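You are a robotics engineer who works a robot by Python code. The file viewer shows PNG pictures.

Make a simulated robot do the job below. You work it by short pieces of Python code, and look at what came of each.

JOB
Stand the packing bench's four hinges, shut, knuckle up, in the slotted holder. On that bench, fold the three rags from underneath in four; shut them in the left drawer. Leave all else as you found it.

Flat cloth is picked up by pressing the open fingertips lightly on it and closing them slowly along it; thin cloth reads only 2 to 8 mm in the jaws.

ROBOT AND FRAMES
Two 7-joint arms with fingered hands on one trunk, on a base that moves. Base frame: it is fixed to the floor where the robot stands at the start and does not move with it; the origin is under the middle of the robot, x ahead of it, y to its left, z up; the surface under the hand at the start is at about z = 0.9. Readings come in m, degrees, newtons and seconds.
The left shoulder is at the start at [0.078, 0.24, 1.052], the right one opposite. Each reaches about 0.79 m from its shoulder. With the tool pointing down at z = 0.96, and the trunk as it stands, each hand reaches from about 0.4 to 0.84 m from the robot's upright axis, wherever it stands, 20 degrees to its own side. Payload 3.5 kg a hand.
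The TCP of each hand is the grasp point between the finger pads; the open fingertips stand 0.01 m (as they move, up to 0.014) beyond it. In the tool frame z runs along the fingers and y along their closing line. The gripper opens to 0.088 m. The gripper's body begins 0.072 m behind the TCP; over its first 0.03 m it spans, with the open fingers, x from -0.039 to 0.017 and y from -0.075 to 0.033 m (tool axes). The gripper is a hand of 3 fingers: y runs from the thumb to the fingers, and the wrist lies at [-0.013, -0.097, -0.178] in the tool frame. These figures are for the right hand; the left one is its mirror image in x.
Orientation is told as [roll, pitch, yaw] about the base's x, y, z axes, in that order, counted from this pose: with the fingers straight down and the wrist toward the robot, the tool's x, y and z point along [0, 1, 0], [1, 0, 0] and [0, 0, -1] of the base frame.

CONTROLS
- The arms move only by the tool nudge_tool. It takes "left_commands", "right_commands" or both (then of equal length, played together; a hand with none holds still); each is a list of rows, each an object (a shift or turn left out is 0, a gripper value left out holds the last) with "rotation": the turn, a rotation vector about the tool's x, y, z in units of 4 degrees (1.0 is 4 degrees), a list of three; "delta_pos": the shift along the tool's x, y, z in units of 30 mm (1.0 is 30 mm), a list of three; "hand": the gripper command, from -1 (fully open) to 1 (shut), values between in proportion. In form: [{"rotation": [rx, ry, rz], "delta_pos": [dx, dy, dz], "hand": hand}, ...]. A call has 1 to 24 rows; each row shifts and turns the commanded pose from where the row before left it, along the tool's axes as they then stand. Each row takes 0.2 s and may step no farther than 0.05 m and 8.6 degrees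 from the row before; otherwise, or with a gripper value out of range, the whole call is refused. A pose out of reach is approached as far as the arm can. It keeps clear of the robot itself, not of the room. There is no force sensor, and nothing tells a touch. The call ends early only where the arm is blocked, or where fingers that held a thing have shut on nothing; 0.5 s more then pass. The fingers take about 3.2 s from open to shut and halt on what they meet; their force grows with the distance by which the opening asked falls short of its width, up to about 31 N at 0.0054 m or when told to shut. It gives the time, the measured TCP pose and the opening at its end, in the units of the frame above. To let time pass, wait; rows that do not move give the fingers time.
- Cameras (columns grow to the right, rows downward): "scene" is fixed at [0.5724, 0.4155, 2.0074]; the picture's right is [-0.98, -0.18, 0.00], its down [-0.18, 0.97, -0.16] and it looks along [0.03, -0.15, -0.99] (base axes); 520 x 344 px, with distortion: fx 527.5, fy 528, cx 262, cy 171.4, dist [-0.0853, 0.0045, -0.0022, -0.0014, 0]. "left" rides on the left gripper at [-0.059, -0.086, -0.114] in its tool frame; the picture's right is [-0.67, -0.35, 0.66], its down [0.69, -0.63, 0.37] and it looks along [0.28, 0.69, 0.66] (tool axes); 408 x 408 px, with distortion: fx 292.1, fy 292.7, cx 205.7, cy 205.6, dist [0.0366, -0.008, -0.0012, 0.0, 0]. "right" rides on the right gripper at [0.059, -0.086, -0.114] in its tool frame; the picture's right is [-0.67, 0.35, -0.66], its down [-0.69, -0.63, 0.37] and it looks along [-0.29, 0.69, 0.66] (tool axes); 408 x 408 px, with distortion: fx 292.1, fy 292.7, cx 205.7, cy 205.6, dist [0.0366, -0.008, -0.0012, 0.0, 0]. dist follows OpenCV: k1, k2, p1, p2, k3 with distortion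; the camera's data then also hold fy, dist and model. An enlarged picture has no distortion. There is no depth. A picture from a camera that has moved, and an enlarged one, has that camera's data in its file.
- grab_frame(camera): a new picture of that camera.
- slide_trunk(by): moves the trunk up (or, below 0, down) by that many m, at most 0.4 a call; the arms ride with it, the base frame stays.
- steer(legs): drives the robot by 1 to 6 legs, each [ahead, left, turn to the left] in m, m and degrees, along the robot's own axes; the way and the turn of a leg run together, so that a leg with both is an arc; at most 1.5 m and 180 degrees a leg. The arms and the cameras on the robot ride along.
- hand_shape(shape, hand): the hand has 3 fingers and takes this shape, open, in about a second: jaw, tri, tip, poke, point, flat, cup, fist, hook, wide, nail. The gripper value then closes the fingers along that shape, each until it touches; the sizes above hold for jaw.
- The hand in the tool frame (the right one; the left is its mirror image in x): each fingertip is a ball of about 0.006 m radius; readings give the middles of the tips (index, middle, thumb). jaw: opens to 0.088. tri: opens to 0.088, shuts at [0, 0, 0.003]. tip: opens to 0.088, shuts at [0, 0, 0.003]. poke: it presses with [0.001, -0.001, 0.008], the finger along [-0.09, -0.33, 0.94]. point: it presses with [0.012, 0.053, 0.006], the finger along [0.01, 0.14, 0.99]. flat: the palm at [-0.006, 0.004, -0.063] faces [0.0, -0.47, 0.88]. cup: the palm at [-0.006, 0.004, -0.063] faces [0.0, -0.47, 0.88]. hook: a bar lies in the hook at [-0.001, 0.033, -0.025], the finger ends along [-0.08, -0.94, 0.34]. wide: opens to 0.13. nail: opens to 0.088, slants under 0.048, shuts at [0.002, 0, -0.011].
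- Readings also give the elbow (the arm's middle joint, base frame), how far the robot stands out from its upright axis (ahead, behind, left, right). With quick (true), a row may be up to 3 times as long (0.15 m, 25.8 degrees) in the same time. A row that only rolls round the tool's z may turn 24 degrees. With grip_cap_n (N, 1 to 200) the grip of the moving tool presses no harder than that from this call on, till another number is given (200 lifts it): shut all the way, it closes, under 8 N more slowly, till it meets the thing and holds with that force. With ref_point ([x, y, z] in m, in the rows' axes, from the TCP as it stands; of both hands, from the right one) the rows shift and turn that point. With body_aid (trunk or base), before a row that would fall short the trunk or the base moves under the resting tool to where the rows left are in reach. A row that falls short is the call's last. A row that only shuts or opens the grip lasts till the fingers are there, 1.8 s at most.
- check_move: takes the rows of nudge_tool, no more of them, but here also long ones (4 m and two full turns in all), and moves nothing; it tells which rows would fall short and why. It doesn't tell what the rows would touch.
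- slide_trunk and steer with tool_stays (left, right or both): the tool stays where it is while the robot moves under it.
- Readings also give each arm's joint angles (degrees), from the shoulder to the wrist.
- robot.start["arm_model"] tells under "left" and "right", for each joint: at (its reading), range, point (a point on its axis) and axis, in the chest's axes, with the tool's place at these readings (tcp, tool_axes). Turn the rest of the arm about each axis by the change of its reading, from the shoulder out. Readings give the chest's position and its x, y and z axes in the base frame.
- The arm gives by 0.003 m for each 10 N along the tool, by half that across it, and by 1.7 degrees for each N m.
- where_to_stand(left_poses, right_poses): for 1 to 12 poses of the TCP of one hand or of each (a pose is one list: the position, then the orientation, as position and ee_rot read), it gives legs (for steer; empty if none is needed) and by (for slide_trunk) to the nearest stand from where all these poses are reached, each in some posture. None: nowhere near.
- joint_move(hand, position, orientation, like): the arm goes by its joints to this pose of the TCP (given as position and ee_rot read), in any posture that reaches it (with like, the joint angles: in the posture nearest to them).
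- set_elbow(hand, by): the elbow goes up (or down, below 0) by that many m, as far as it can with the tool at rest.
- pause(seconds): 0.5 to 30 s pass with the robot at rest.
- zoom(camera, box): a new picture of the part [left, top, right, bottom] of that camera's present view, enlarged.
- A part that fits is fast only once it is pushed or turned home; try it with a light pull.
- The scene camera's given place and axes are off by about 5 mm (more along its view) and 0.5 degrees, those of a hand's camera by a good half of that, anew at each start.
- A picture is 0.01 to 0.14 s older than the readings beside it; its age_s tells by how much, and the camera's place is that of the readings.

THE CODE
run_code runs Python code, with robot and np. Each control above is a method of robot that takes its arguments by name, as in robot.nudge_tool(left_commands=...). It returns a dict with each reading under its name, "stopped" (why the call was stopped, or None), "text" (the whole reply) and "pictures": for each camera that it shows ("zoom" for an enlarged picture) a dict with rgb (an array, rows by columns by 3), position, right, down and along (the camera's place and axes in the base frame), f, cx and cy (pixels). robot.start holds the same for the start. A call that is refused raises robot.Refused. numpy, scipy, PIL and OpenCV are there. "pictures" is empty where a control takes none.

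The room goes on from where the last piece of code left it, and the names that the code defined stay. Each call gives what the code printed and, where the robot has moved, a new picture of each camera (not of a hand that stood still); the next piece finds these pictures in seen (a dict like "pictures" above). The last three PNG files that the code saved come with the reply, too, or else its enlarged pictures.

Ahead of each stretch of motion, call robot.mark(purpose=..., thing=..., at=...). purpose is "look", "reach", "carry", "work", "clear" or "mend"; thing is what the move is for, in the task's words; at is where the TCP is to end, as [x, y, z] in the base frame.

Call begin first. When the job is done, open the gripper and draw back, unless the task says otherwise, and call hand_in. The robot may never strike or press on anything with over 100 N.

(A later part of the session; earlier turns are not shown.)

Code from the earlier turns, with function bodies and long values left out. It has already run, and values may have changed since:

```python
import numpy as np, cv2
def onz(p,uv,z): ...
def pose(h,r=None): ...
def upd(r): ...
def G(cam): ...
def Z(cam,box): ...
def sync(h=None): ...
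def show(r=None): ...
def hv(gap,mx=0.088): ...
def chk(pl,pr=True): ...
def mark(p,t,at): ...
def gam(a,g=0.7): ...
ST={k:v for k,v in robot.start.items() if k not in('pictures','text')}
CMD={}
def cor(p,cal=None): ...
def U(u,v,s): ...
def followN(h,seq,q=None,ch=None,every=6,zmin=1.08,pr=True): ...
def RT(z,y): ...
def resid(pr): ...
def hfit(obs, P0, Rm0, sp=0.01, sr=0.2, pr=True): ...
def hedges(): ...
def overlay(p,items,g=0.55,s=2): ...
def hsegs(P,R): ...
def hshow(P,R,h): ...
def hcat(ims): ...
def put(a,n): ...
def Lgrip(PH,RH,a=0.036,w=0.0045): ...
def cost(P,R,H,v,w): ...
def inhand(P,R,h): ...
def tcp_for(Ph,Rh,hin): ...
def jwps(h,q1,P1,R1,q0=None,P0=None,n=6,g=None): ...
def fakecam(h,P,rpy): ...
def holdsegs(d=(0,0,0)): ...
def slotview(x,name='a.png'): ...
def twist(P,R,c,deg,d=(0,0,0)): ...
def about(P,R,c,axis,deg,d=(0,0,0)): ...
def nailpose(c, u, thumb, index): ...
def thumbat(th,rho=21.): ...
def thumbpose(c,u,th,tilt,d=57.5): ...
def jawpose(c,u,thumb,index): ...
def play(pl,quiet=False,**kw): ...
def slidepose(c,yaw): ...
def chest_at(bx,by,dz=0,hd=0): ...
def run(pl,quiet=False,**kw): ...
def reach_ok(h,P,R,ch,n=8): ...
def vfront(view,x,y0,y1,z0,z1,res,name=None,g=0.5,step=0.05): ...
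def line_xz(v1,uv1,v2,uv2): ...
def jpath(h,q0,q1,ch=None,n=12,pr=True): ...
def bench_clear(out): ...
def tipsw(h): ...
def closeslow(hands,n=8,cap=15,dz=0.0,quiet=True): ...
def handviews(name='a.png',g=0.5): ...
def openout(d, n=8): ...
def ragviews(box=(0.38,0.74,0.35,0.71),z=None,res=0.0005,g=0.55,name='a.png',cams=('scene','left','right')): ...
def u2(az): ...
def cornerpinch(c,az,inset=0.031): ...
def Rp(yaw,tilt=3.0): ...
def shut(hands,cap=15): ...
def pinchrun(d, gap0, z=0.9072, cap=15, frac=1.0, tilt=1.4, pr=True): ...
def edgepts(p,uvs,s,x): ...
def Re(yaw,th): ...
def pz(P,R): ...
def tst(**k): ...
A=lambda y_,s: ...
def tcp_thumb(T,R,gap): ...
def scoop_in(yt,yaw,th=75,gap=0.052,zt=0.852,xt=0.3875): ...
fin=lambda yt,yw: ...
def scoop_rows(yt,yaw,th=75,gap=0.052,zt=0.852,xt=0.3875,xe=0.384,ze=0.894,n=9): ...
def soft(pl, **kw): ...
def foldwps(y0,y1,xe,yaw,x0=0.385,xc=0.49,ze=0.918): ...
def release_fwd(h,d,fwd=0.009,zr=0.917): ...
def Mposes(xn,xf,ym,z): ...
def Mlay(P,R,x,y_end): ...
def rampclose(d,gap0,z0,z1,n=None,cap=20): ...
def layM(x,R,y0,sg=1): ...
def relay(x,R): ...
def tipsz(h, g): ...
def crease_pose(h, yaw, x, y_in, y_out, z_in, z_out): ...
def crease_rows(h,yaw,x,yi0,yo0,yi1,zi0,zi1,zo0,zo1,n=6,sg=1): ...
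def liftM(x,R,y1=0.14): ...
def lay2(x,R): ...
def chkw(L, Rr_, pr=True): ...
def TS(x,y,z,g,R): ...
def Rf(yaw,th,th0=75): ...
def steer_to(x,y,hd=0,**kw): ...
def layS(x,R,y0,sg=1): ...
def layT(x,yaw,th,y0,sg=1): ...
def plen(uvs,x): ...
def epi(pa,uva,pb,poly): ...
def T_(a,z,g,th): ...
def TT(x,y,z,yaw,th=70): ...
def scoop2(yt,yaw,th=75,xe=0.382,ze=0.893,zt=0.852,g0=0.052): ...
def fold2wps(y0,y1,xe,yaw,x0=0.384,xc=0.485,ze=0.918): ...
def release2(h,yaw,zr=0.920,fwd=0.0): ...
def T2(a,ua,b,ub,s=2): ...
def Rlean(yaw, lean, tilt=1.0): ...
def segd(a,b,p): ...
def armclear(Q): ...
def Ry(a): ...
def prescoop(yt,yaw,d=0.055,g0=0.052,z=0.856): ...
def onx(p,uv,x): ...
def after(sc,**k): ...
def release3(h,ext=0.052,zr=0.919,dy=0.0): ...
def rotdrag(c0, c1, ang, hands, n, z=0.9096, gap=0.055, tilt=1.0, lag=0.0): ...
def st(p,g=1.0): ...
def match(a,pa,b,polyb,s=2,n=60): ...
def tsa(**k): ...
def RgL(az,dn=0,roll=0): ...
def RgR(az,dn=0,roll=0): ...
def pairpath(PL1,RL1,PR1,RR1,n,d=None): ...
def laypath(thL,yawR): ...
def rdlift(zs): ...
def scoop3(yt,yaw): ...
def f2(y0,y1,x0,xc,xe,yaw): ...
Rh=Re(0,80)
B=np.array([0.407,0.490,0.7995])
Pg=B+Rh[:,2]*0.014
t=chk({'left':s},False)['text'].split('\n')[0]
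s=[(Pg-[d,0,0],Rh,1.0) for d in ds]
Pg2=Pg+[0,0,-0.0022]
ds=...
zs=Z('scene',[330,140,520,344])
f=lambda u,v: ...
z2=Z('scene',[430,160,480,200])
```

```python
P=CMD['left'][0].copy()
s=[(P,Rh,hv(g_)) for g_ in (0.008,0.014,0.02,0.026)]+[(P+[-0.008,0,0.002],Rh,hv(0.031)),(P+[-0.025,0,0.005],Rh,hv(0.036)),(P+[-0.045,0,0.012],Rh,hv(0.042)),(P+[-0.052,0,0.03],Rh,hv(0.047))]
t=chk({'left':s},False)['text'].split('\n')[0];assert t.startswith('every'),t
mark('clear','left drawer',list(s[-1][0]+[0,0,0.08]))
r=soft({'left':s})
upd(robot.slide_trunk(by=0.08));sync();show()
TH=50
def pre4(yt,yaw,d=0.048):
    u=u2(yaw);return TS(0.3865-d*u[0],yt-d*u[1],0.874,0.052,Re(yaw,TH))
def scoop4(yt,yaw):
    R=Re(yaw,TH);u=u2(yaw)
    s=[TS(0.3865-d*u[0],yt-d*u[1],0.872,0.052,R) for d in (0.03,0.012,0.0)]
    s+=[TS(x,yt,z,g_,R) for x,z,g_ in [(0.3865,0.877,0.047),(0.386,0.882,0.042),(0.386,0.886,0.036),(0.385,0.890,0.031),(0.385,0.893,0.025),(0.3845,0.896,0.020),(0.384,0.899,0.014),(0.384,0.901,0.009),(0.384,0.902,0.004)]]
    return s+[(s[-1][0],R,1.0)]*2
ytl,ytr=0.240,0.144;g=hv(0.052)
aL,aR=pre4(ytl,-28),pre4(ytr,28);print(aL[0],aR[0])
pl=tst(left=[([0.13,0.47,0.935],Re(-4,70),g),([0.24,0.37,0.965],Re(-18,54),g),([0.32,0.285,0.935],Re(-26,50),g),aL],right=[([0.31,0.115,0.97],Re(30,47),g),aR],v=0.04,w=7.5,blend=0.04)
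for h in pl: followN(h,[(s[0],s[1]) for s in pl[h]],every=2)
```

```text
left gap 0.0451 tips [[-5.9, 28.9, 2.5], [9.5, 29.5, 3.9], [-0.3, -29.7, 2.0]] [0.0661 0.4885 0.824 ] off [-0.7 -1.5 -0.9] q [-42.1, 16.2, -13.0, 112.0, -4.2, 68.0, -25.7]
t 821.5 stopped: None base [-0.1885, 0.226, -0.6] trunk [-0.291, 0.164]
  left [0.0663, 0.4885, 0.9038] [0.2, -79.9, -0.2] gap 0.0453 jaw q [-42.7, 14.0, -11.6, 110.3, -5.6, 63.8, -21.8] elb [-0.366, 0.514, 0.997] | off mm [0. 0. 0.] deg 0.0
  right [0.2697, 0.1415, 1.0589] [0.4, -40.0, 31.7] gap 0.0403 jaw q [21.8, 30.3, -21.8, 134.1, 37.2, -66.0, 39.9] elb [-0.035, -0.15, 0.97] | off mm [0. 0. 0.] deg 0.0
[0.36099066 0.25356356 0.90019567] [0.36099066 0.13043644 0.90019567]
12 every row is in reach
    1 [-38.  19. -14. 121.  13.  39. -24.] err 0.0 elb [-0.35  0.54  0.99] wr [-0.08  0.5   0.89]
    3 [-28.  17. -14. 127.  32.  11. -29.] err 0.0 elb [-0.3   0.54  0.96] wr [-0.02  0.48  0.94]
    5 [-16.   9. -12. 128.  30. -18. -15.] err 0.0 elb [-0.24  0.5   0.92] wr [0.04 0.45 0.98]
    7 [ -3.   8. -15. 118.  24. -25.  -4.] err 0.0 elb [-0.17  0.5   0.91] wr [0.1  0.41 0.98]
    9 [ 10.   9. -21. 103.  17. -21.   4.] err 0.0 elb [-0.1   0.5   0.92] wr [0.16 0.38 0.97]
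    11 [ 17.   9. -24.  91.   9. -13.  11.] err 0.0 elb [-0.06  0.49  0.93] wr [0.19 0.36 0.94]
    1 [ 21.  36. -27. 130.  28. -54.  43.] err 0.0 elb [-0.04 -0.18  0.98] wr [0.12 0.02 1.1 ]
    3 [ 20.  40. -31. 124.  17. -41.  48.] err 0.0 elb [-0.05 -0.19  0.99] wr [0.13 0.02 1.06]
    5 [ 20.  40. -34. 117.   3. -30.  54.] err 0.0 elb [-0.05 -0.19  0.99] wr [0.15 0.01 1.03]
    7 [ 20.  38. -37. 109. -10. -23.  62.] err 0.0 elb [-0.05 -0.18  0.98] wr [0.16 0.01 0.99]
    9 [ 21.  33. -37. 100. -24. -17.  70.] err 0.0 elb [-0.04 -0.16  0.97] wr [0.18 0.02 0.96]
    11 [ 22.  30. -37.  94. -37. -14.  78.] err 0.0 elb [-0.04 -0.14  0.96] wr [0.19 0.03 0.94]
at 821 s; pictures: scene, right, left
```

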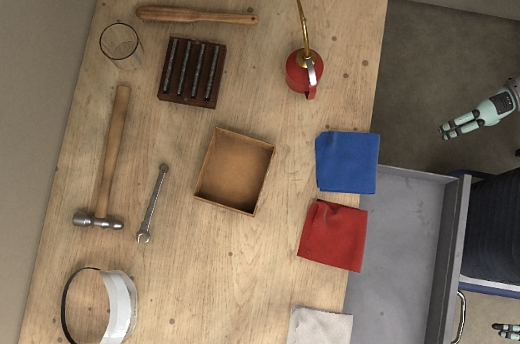

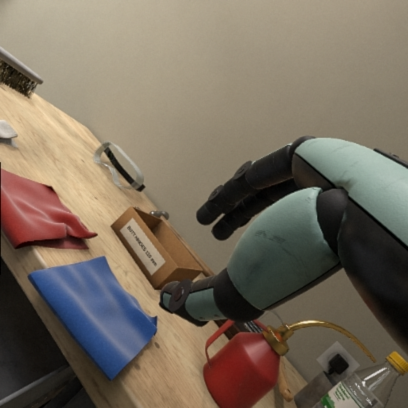

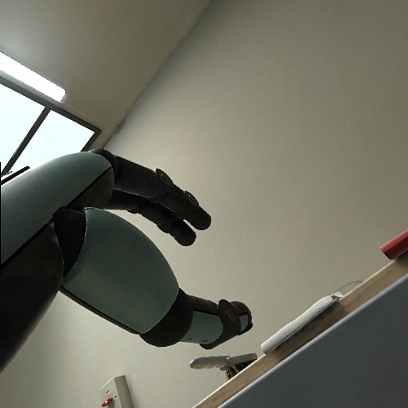

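```python
show()
print(TH)
for k in ST: 
    if k not in('pictures','text'): print(k,ST[k])
p=G('scene');l=G('left');r=G('right')
put(hcat([cv2.resize(p['rgb'],None,fx=2,fy=2)]),'a.png')
put(hcat([cv2.resize(gam(q['rgb'],0.6),None,fx=2,fy=2) for q in (l,r)]),'b.png')
for h in pl: print(h,[np.round(s[0],3).tolist() for s in pl[h]])
```

```text
t 821.5 stopped: None base [-0.1885, 0.226, -0.6] trunk [-0.291, 0.164]
  left [0.0663, 0.4885, 0.9038] [0.2, -79.9, -0.2] gap 0.0453 jaw q [-42.7, 14.0, -11.6, 110.3, -5.6, 63.8, -21.8] elb [-0.366, 0.514, 0.997] | off mm [0. 0. 0.] deg 0.0
  right [0.2697, 0.1415, 1.0589] [0.4, -40.0, 31.7] gap 0.0403 jaw q [21.8, 30.3, -21.8, 134.1, 37.2, -66.0, 39.9] elb [-0.035, -0.15, 0.97] | off mm [0. 0. 0.] deg 0.0
50
stopped None
clock 821.5
left_position [0.0663, 0.4885, 0.9038]
left_ee_rot [0.2, -79.9, -0.2]
left_finger_gap 0.0453
left_shape jaw
left_fingertips [[-0.0059, 0.0289, 0.0025], [0.0095, 0.0295, 0.0039], [-0.0003, -0.0297, 0.002]]
left_joint angles [-42.7, 14.0, -11.6, 110.3, -5.6, 63.8, -21.8]
left_elbow [-0.366, 0.514, 0.997]
right_position [0.2697, 0.1415, 1.0589]
right_ee_rot [0.4, -40.0, 31.7]
right_finger_gap 0.0403
right_shape jaw
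right_fingertips [[0.0054, 0.0259, 0.0026], [-0.0093, 0.0259, 0.0029], [0.0001, -0.0275, 0.0019]]
right_joint angles [21.8, 30.3, -21.8, 134.1, 37.2, -66.0, 39.9]
right_elbow [-0.035, -0.15, 0.97]
trunk travel left (down, up) [-0.291, 0.164]
robot x, y, heading [-0.1885, 0.226, -0.6]
stands out [0.5, 0.25, 0.34, 0.45]
chest position [-0.1958, 0.2248, 1.2152]
chest axes [[0.9973, -0.0079, -0.0729], [0.008, 1.0, 0.0001], [0.0729, -0.0006, 0.9973]]
arm_model {'left': {'at': [-25.13, 80.92, 69.75, 129.4, 120.86, -100.12, 57.91], 'range': [[-66.0, 170.0], [-23.0, 147.0], [-147.0, 147.0], [2.0, 144.0], [-164.0, 164.0], [-164.0, 164.0], [-172.0, 172.0]], 'point': [[0.0365, 0.1713, 0.0009], [0.028, 0.2381, 0.0027], [0.011, 0.3262, -0.0078], [-0.0093, 0.5379, -0.0119], [0.0569, 0.5221, 0.0557], [0.1805, 0.434, 0.1771], [0.224, 0.4341, 0.1434]], 'axis': [[0.0013, -0.9549, -0.2971], [0.9065, 0.1265, -0.4027], [0.188, -0.9752, 0.1169], [0.7196, 0.0558, -0.6921], [-0.6359, 0.4534, -0.6246], [-0.845, -0.4593, -0.2739], [-0.7898, -0.0017, 0.6133]], 'slides': [False, False, False, False, False, False, False], 'tcp': [0.3206, 0.4217, 0.0308], 'tool_axes': [[0.0, 1.0, 0.0028], [0.9652, -0.0007, 0.2617], [0.2617, 0.0027, -0.9652]]}, 'right': {'at': [136.5, 40.95, -90.54, 115.38, -125.75, 94.71, -103.07], 'range': [[-66.0, 170.0], [-23.0, 147.0], [-147.0, 147.0], [2.0, 144.0], [-164.0, 164.0], [-164.0, 164.0], [-172.0, 172.0]], 'point': [[0.0367, -0.1748, 0.0003], [0.0503, -0.2321, 0.0331], [0.107, -0.2492, 0.1013], [0.2475, -0.2615, 0.2606], [0.2663, -0.1679, 0.2511], [0.2638, 0.0163, 0.1891], [0.3072, 0.0165, 0.1553]], 'axis': [[-0.0005, -0.9558, 0.294], [0.7275, -0.202, -0.6557], [0.6278, -0.1897, 0.7549], [-0.7248, 0.2112, 0.6558], [-0.0126, 0.9477, -0.3191], [-0.1238, 0.1988, -0.9722],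 [0.789, 0.0026, -0.6144]], 'slides': [False, False, False, False, False, False, False], 'tcp': [0.4037, 0.0296, 0.0427], 'tool_axes': [[-0.0008, 1.0, 0.0032], [0.9655, -0.0001, 0.2604], [0.2604, 0.0033, -0.9655]]}}
right joints allow a turn about the tool's z of [40.0, -350.0]
left joints allow a turn about the tool's z of [120.0, -90.0]
stopped in row 9 (right hand) the held thing left the tool; the commanded pose is now the measured one
right hand out of reach, approached as far as the arm can row 1
left hand out of reach, approached as far as the arm can row 1
stopped in row 1 (left hand) the held thing left the tool; the commanded pose is now the measured one
left [[0.084, 0.483, 0.913], [0.117, 0.473, 0.928], [0.147, 0.454, 0.94], [0.175, 0.429, 0.947], [0.202, 0.405, 0.955], [0.229, 0.379, 0.96], [0.256, 0.353, 0.958], [0.281, 0.326, 0.95], [0.306, 0.3, 0.94], [0.331, 0.277, 0.925], [0.351, 0.261, 0.909], [0.361, 0.254, 0.9]]
right [[0.274, 0.139, 1.05], [0.28, 0.134, 1.035], [0.287, 0.13, 1.02], [0.294, 0.125, 1.005], [0.302, 0.122, 0.989], [0.31, 0.12, 0.974], [0.319, 0.119, 0.959], [0.329, 0.121, 0.945], [0.339, 0.124, 0.931], [0.349, 0.127, 0.917], [0.357, 0.129, 0.906], [0.361, 0.13, 0.9]]
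at 821 s; pictures: a.png, b.png
```

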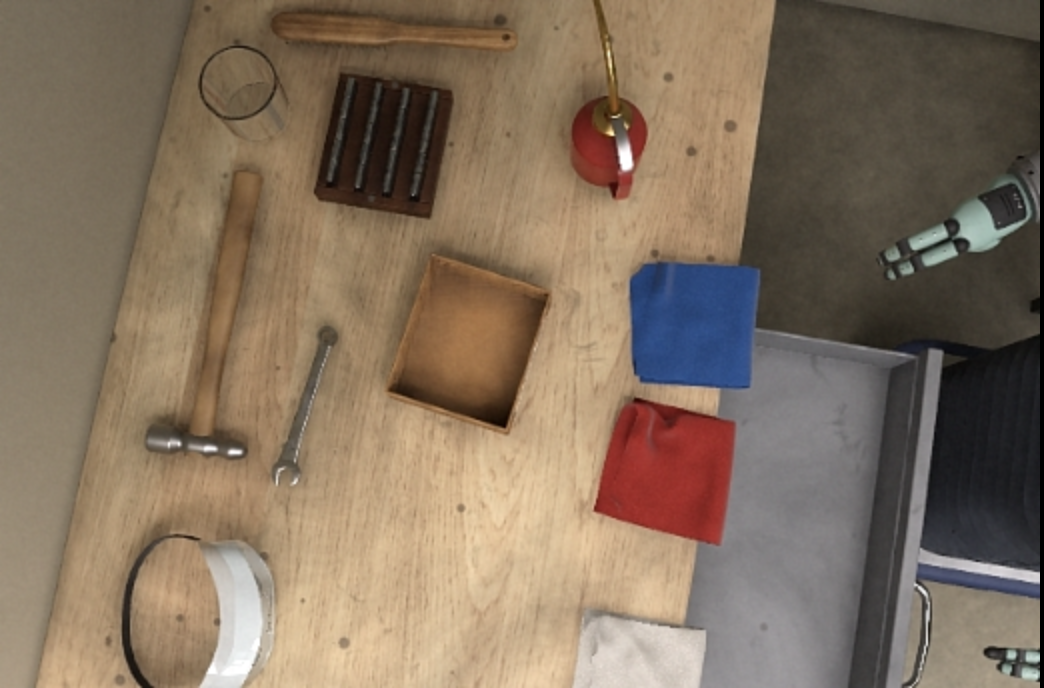

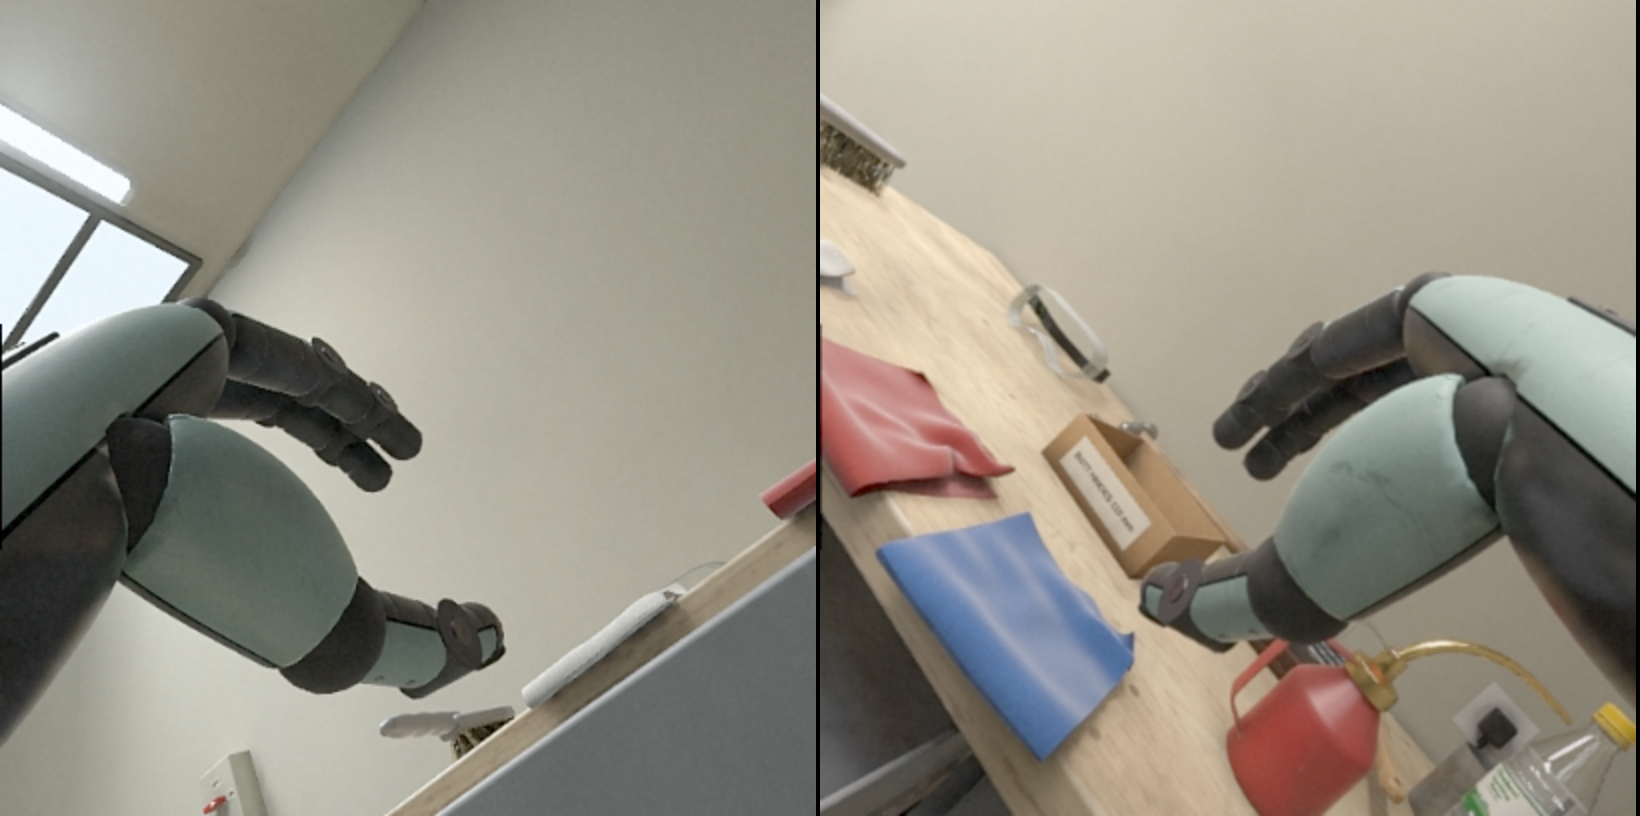

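```python
mark('reach','blue rag',aL[0])
run(pl)
show()
l=G('left');r=G('right')
put(hcat([cv2.resize(gam(q['rgb'],0.6),None,fx=2,fy=2) for q in (l,r)]),'b.png')
```

```text
t 824.4 stopped: None base [-0.1884, 0.226, -0.6] trunk [-0.291, 0.164]
  left [0.3621, 0.2546, 0.9015] [-0.1, -50.1, -27.7] gap 0.0504 jaw q [14.8, 6.1, -20.9, 92.8, 20.1, -14.7, -3.0] elb [-0.069, 0.481, 0.923] | off mm [1.1 1.  1.3] deg 0.3
  right [0.362, 0.1295, 0.901] [-0.3, -50.3, 28.4] gap 0.0513 jaw q [16.4, 21.6, -25.8, 94.9, 12.2, -9.8, 17.1] elb [-0.063, -0.11, 0.941] | off mm [ 1.  -0.9  0.8] deg 0.4
t 824.4 stopped: None base [-0.1884, 0.226, -0.6] trunk [-0.291, 0.164]
  left [0.3621, 0.2546, 0.9015] [-0.1, -50.1, -27.7] gap 0.0504 jaw q [14.8, 6.1, -20.9, 92.8, 20.1, -14.7, -3.0] elb [-0.069, 0.481, 0.923] | off mm [1.1 1.  1.3] deg 0.3
  right [0.362, 0.1295, 0.901] [-0.3, -50.3, 28.4] gap 0.0513 jaw q [16.4, 21.6, -25.8, 94.9, 12.2, -9.8, 17.1] elb [-0.063, -0.11, 0.941] | off mm [ 1.  -0.9  0.8] deg 0.4
at 824 s; pictures: scene, right, left, b.png
```

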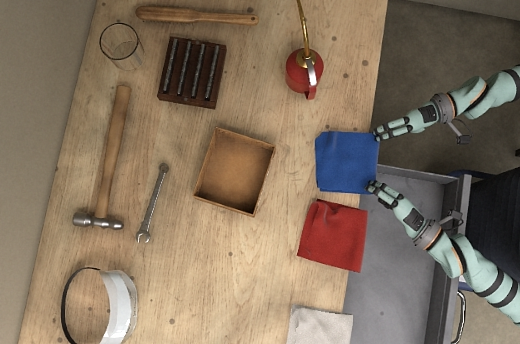

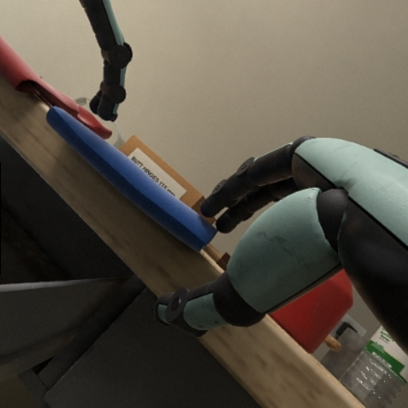

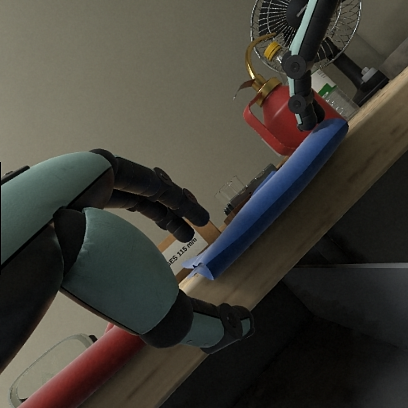

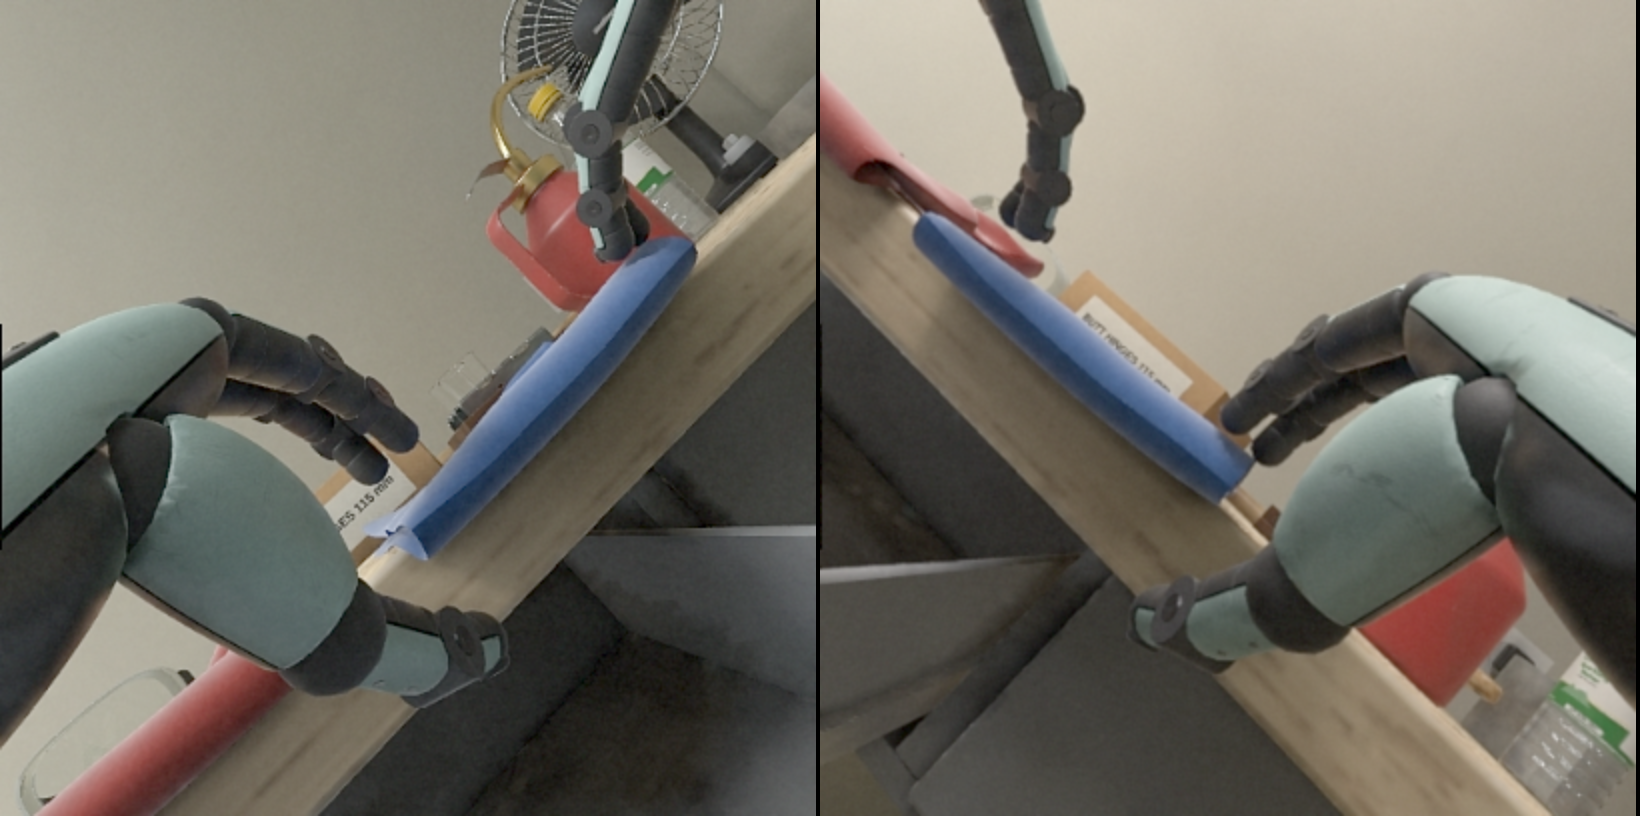

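```python
zl=Z('left',[170,90,400,320]);zr=Z('right',[8,60,238,290])
print(zl['rgb'].shape)
put(hcat([cv2.resize(gam(q['rgb'],0.6),None,fx=2,fy=2) for q in (zl,zr)]),'a.png')
zl2=Z('left',[248,248,408,408])
put(cv2.resize(gam(zl2['rgb'],0.4),None,fx=2,fy=2),'b.png')
zs=Z('scene',[340,140,480,280])
put(cv2.resize(zs['rgb'],None,fx=2,fy=2),'c.png')
print(zs['rgb'].shape)
import inspect
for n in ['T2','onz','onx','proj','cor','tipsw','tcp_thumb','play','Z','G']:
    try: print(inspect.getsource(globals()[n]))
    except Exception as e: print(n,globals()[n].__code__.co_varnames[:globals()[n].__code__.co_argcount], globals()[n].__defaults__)
```

```text
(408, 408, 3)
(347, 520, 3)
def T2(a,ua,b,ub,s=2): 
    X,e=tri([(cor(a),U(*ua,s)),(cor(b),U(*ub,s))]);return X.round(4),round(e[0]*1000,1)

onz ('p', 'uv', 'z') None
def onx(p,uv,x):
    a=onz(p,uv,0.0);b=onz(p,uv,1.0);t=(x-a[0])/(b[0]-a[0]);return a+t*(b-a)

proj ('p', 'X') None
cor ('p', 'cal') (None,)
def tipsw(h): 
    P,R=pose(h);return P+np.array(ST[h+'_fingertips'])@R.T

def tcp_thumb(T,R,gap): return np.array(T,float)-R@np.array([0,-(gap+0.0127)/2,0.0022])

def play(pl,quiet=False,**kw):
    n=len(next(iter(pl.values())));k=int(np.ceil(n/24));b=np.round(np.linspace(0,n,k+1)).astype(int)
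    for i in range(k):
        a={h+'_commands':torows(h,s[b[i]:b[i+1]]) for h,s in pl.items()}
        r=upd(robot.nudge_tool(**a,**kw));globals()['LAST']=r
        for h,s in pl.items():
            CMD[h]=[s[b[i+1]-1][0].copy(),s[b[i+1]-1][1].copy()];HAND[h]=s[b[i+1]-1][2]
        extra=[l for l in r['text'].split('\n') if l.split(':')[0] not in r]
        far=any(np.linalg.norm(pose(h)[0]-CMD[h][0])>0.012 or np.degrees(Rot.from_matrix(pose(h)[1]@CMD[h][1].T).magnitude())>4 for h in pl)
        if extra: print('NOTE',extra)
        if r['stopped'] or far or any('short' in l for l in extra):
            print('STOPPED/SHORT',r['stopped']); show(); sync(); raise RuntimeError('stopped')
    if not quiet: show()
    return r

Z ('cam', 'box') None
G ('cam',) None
at 824 s; pictures: a.png, b.png, c.png
```

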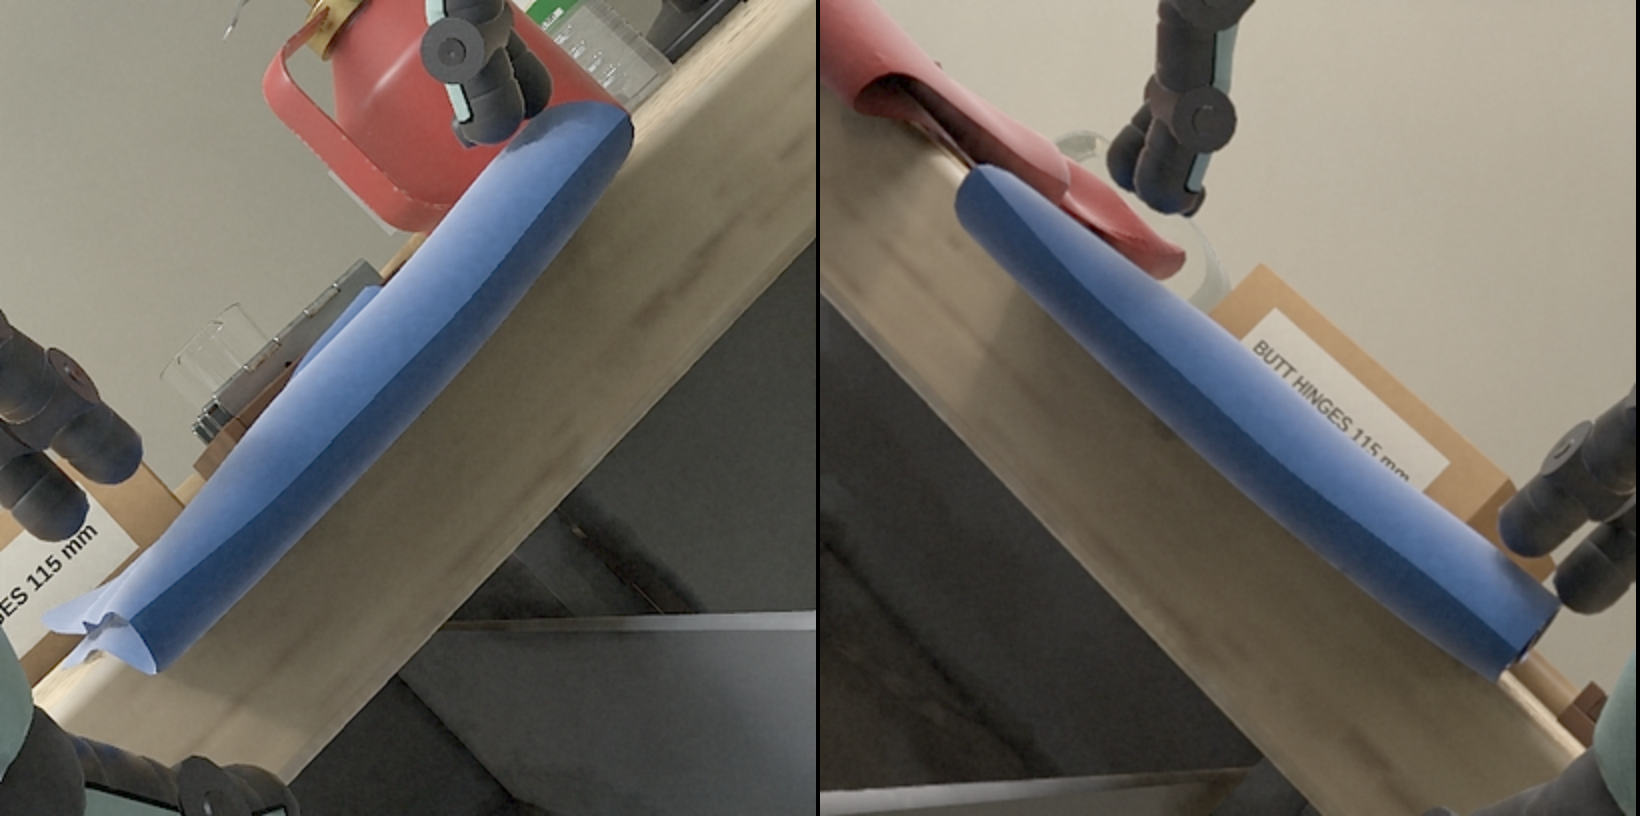

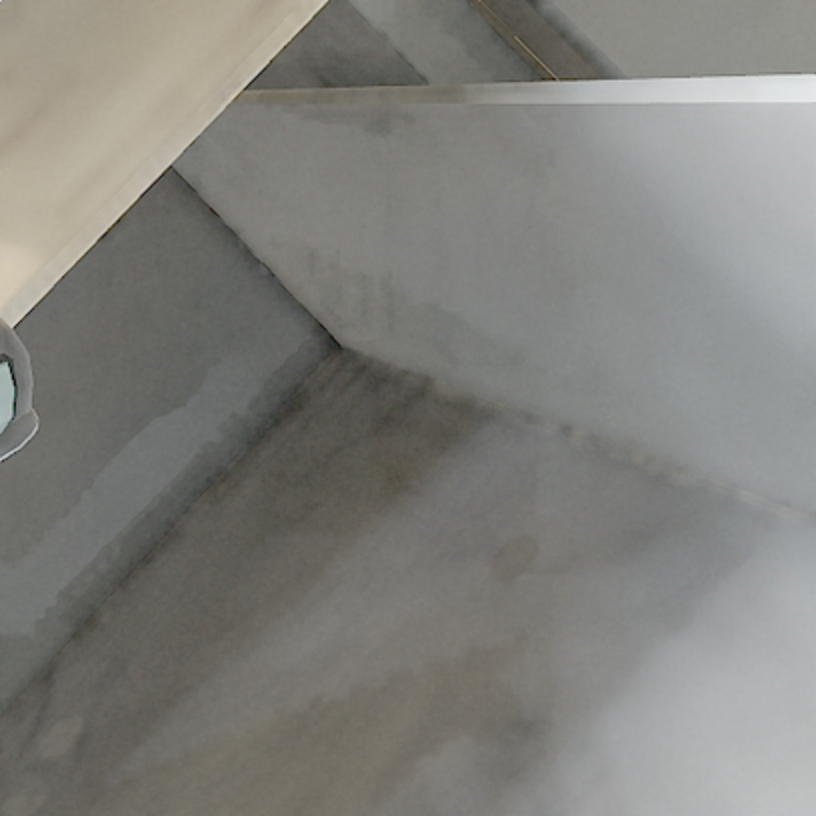

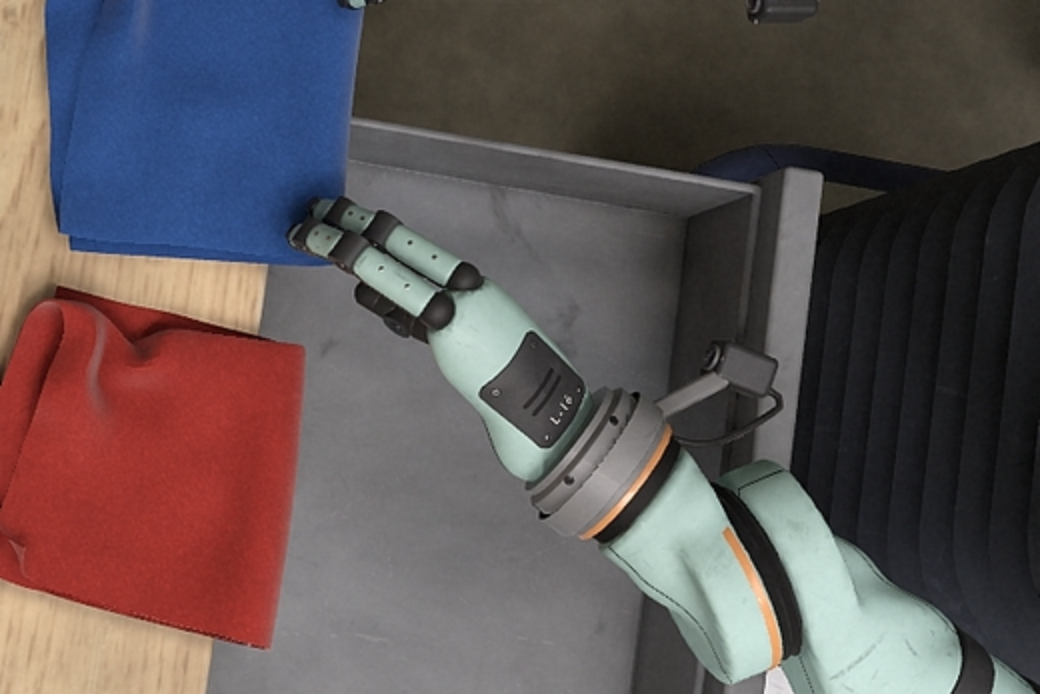

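```python
a=cor(zl2);b=cor(zs)
for z in (0.735,0.745,0.755,0.765):
    print(z,[onz(a,U(*u,2),z).round(4).tolist() for u in [(342,347),(800,515)]],[onz(b,U(*u,2),z).round(4).tolist() for u in [(355,162),(688,218)]])
for z in (0.82,0.83,0.84):
    print(z,[onz(a,U(*u,2),z).round(4).tolist() for u in [(500,103),(800,103)]],[onz(b,U(*u,2),z).round(4).tolist() for u in [(360,127),(750,194)]])
print(T2(zl,(128,617),zr,(975-820,168)))
print(T2(zl,(158,672),zr,(958-820,215)))
print(T2(zl,(630,118),zr,(1516-820,660)))
for x in(0.37,0.38):
  print(onx(cor(zl),U(158,672,2),x),onx(cor(zl),U(128,617,2),x),onx(cor(zr),U(1500-820,680,2),x),onx(cor(zr),U(1516-820,660,2),x),onx(cor(zr),U(1558-820,605,2),x))
print(tipsw('left'),tipsw('right'))
```

```text
0.735 [[0.6373, 0.1758, 0.735], [0.4625, 0.1762, 0.735]] [[0.3328, 0.1803, 0.735], [0.1658, 0.1797, 0.735]]
0.745 [[0.6124, 0.181, 0.745], [0.4478, 0.1814, 0.745]] [[0.3347, 0.1822, 0.745], [0.169, 0.1816, 0.745]]
0.755 [[0.5875, 0.1862, 0.755], [0.4331, 0.1865, 0.755]] [[0.3366, 0.1841, 0.755], [0.1723, 0.1834, 0.755]]
0.765 [[0.5627, 0.1914, 0.765], [0.4184, 0.1917, 0.765]] [[0.3385, 0.1859, 0.765], [0.1755, 0.1853, 0.765]]
0.82 [[0.4429, 0.1712, 0.82], [0.3778, 0.1715, 0.82]] [[0.349, 0.1795, 0.82], [0.1662, 0.1795, 0.82]]
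0.83 [[0.4161, 0.182, 0.83], [0.3584, 0.1822, 0.83]] [[0.3509, 0.1815, 0.83], [0.1697, 0.1815, 0.83]]
0.84 [[0.3893, 0.1928, 0.84], [0.339, 0.193, 0.84]] [[0.3528, 0.1835, 0.84], [0.1732, 0.1835, 0.84]]
(array([0.3648, 0.256 , 0.9021]), 0.4)
(array([0.3719, 0.2578, 0.8934]), 1.0)
(array([0.3736, 0.1305, 0.9046]), 0.7)
[0.37       0.25794187 0.89257509] [0.37       0.25570285 0.90157259] [0.37       0.12978905 0.90145048] [0.37       0.13009158 0.90535192] [0.37       0.13116066 0.91599188]
[0.38       0.2574949  0.89167067] [0.38       0.25511681 0.90122708] [0.38       0.13084438 0.90128649] [0.38       0.13116559 0.90542892] [0.38       0.13230071 0.9167261 ]
[[0.38023684 0.239086   0.92466789]
 [0.38643889 0.25220752 0.92452465]
 [0.34524199 0.26367398 0.87657691]] [[0.37940399 0.1449175  0.9235329 ]
 [0.38665208 0.13292308 0.92492545]
 [0.34568205 0.11930561 0.87600142]]
at 824 s; pictures: none, as the robot has not moved
```

```python
ZF=0.747
sc={'left':scoop4(ytl,-28),'right':scoop4(ytr,28)}
print([s[-1][0] for s in sc.values()])
def carry(h,y0,y1,yaw):
    W=[(0.375,0.0,0.945,42),(0.35,0.03,0.995,25),(0.30,0.25,1.005,12),(0.245,0.75,0.96,3),(0.218,1.0,0.895,0)]
    return [(np.array([x,y0+a*(y1-y0),z]),Rf(yaw,th,50),1.0) for x,a,z,th in W]
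def laydown(y1,yaw):
    W=[(0.218,0.878),(0.226,0.862),(0.24,0.846),(0.256,0.828),(0.272,0.810),(0.288,0.793),(0.303,0.778),(0.315,0.768),(0.323,0.764)]
    return [(np.array([x,y1,z]),Rf(yaw,0,50),1.0) for x,z in W]
dy=0.335-0.1935
cl=carry('left',sc['left'][-1][0][1],sc['left'][-1][0][1]+dy,-28);cr=carry('right',sc['right'][-1][0][1],sc['right'][-1][0][1]+dy,28)
ll=laydown(cl[-1][0][1],-28);lr=laydown(cr[-1][0][1],28)
for h,s in (('left',[sc['left'][-1]]+cl+ll),('right',[sc['right'][-1]]+cr+lr)):
    print(h);followN(h,[(a[0],a[1]) for a in s],every=1)
full={'left':[sc['left'][-1]]+cl+ll,'right':[sc['right'][-1]]+cr+lr}
print(chk(full,False)['text'])
```

```text
[array([0.38725099, 0.23827142, 0.9098106 ]), array([0.38725099, 0.14572858, 0.9098106 ])]
left
    0 [ 21.   5. -21.  87.  17. -14.   2.] err 0.0 elb [-0.04  0.47  0.93] wr [0.22 0.34 0.95]
    1 [ 22.   5. -20.  97.  20. -35.  14.] err 0.0 elb [-0.03  0.47  0.93] wr [0.21 0.34 1.01]
    2 [ 29.   5. -16. 108.  36. -73.  33.] err 0.0 elb [0.   0.47 0.95] wr [0.21 0.35 1.1 ]
    3 [ 29.   9. -13. 117.  53. -98.  50.] err 0.0 elb [0.   0.49 0.95] wr [0.19 0.38 1.14]
    4 [  18.   19.   -8.  124.   68. -102.   52.] err 0.0 elb [-0.05  0.55  0.94] wr [0.16 0.45 1.11]
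    5 [  7.  24.  -8. 122.  67. -89.  41.] err 0.0 elb [-0.11  0.58  0.94] wr [0.14 0.48 1.05]
    6 [  6.  27. -11. 120.  65. -83.  40.] err 0.0 elb [-0.11  0.59  0.94] wr [0.14 0.48 1.03]
    7 [  7.  30. -14. 116.  63. -76.  38.] err 0.0 elb [-0.1   0.6   0.95] wr [0.15 0.48 1.02]
    8 [ 10.  32. -18. 111.  62. -70.  37.] err 0.0 elb [-0.09  0.61  0.96] wr [0.16 0.48 1.  ]
    9 [ 13.  34. -22. 105.  62. -64.  35.] err 0.0 elb [-0.08  0.62  0.96] wr [0.18 0.48 0.98]
    10 [ 16.  35. -26.  99.  62. -58.  33.] err 0.0 elb [-0.06  0.62  0.97] wr [0.19 0.48 0.97]
    11 [ 20.  36. -30.  93.  62. -52.  31.] err 0.0 elb [-0.04  0.62  0.98] wr [0.21 0.48 0.95]
    12 [ 24.  37. -35.  87.  64. -46.  28.] err 0.0 elb [-0.02  0.62  0.99] wr [0.22 0.48 0.93]
    13 [ 28.  38. -40.  82.  66. -41.  26.] err 0.0 elb [-0.01  0.62  1.  ] wr [0.24 0.48 0.92]
    14 [ 31.  39. -44.  79.  68. -37.  26.] err 0.0 elb [0.01 0.62 1.01] wr [0.24 0.48 0.92]
right
    0 [ 22.  19. -27.  90.   9. -11.  22.] err 0.0001 elb [-0.03 -0.1   0.95] wr [0.22 0.04 0.95]
    1 [ 25.  26. -29. 100.  17. -30.  35.] err 0.0 elb [-0.02 -0.12  0.96] wr [0.21 0.04 1.01]
    2 [ 35.  34. -31. 110.  42. -60.  53.] err 0.0 elb [ 0.03 -0.15  1.01] wr [0.21 0.05 1.1 ]
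    3 [ 41.  34. -35. 117.  55. -80.  70.] err 0.0 elb [ 0.05 -0.15  1.03] wr [0.19 0.08 1.14]
    4 [ 43.  26. -47. 116.  52. -88.  85.] err 0.0 elb [ 0.06 -0.1   1.01] wr [0.16 0.15 1.11]
    5 [ 41.  22. -56. 110.  42. -80.  89.] err 0.0 elb [ 0.05 -0.08  0.99] wr [0.14 0.18 1.05]
    6 [ 43.  24. -61. 108.  40. -75.  91.] err 0.0 elb [ 0.05 -0.09  1.  ] wr [0.14 0.18 1.03]
    7 [ 45.  25. -65. 104.  38. -70.  92.] err 0.0 elb [ 0.06 -0.09  1.01] wr [0.15 0.18 1.02]
    8 [ 49.  26. -69.  99.  37. -64.  93.] err 0.0 elb [ 0.08 -0.09  1.02] wr [0.16 0.18 1.  ]
    9 [ 52.  25. -73.  93.  36. -57.  94.] err 0.0 elb [ 0.09 -0.08  1.04] wr [0.18 0.18 0.98]
    10 [ 55.  24. -77.  87.  34. -50.  95.] err 0.0 elb [ 0.1  -0.08  1.05] wr [0.19 0.18 0.97]
    11 [ 58.  23. -82.  80.  33. -43.  96.] err 0.0 elb [ 0.11 -0.06  1.05] wr [0.21 0.18 0.95]
    12 [ 61.  21. -87.  73.  33. -36.  97.] err 0.0 elb [ 0.11 -0.05  1.06] wr [0.22 0.18 0.93]
    13 [ 64.  19. -91.  68.  32. -31.  99.] err 0.0 elb [ 0.12 -0.04  1.07] wr [0.24 0.18 0.92]
    14 [ 66.  17. -95.  64.  32. -27. 102.] err 0.0 elb [ 0.13 -0.03  1.08] wr [0.24 0.18 0.92]
every row is in reach
left fingertips at the last pose, as now bent (base frame): [[0.353, 0.367, 0.766], [0.357, 0.379, 0.761], [0.294, 0.39, 0.761]]
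right fingertips at the last pose, as now bent (base frame): [[0.353, 0.301, 0.765], [0.357, 0.288, 0.76], [0.294, 0.276, 0.76]]
at 824 s; pictures: scene
```

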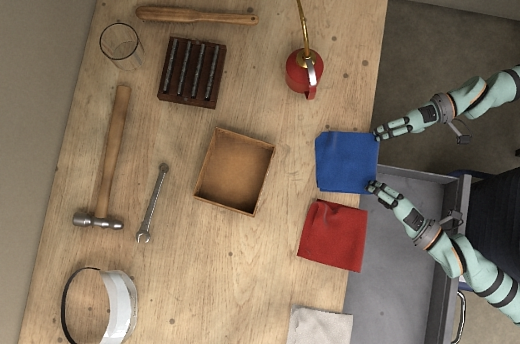

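```python
assert chk(sc,False)['text'].startswith('every row')
mark('reach','blue rag',sc['left'][-1][0])
soft(sc,grip_cap_n=15)
handviews()
```

```text
left gap 0.0 tips [[-7.0, 2.0, 3.6], [5.7, 1.4, 4.3], [-0.7, -12.3, 3.4]] [0.3888 0.2401 0.9123] off [1.5 1.8 2.5] q [20.2, 3.9, -19.7, 87.5, 19.6, -15.1, -2.6]
right gap 0.0048 tips [[5.3, 6.4, 1.6], [-8.7, 6.0, 3.1], [1.1, -6.7, 2.2]] [0.3877 0.1448 0.9107] off [ 0.4 -0.9  0.9] q [21.4, 19.3, -25.9, 90.3, 12.6, -10.9, 17.4]
at 828 s; pictures: scene, right, left, a.png
```

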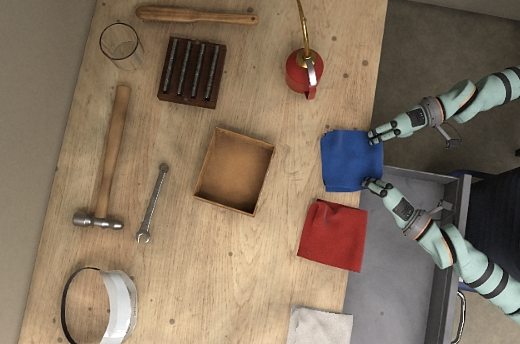

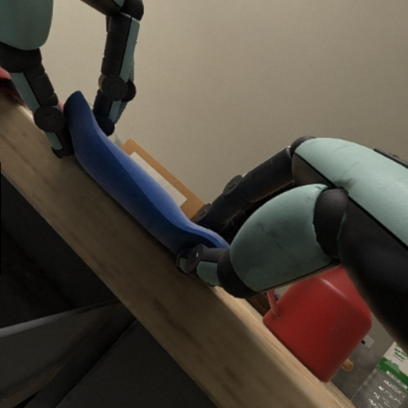

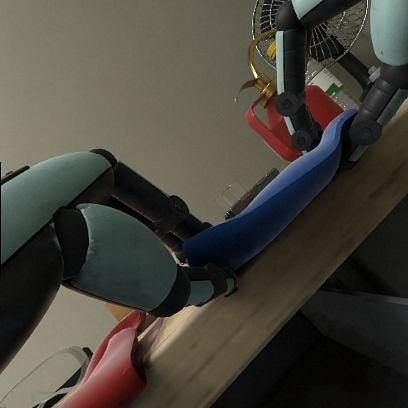

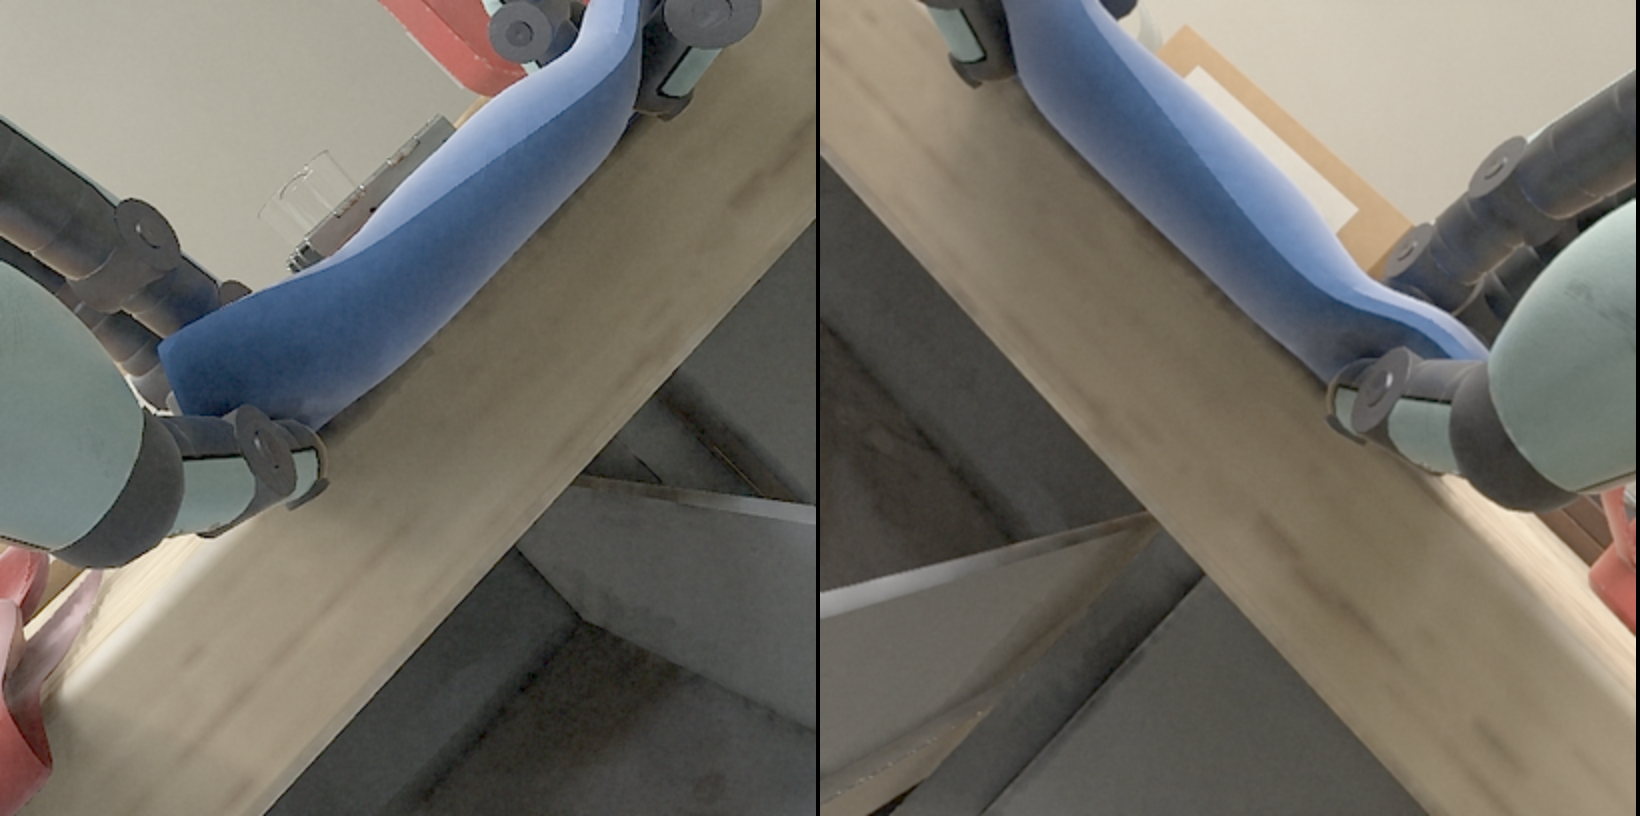

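```python
z1=Z('right',[20,60,160,200]);z2=Z('left',[260,70,400,210]);z3=Z('scene',[305,115,425,205])
put(hcat([cv2.resize(gam(q['rgb'],0.55),None,fx=2,fy=2) for q in (z1,z2)]),'a.png')
put(cv2.resize(gam(z3['rgb'],0.7),None,fx=2,fy=2),'b.png')
print(tipsw('left'),tipsw('right'))
```

```text
[[0.38913131 0.23202085 0.91154   ]
 [0.39516593 0.24319543 0.91061676]
 [0.38380963 0.24191232 0.90067453]] [[0.38988096 0.15199477 0.91458442]
 [0.39728417 0.14007351 0.91336534]
 [0.38491047 0.14452909 0.90413607]]
at 828 s; pictures: a.png, b.png
```

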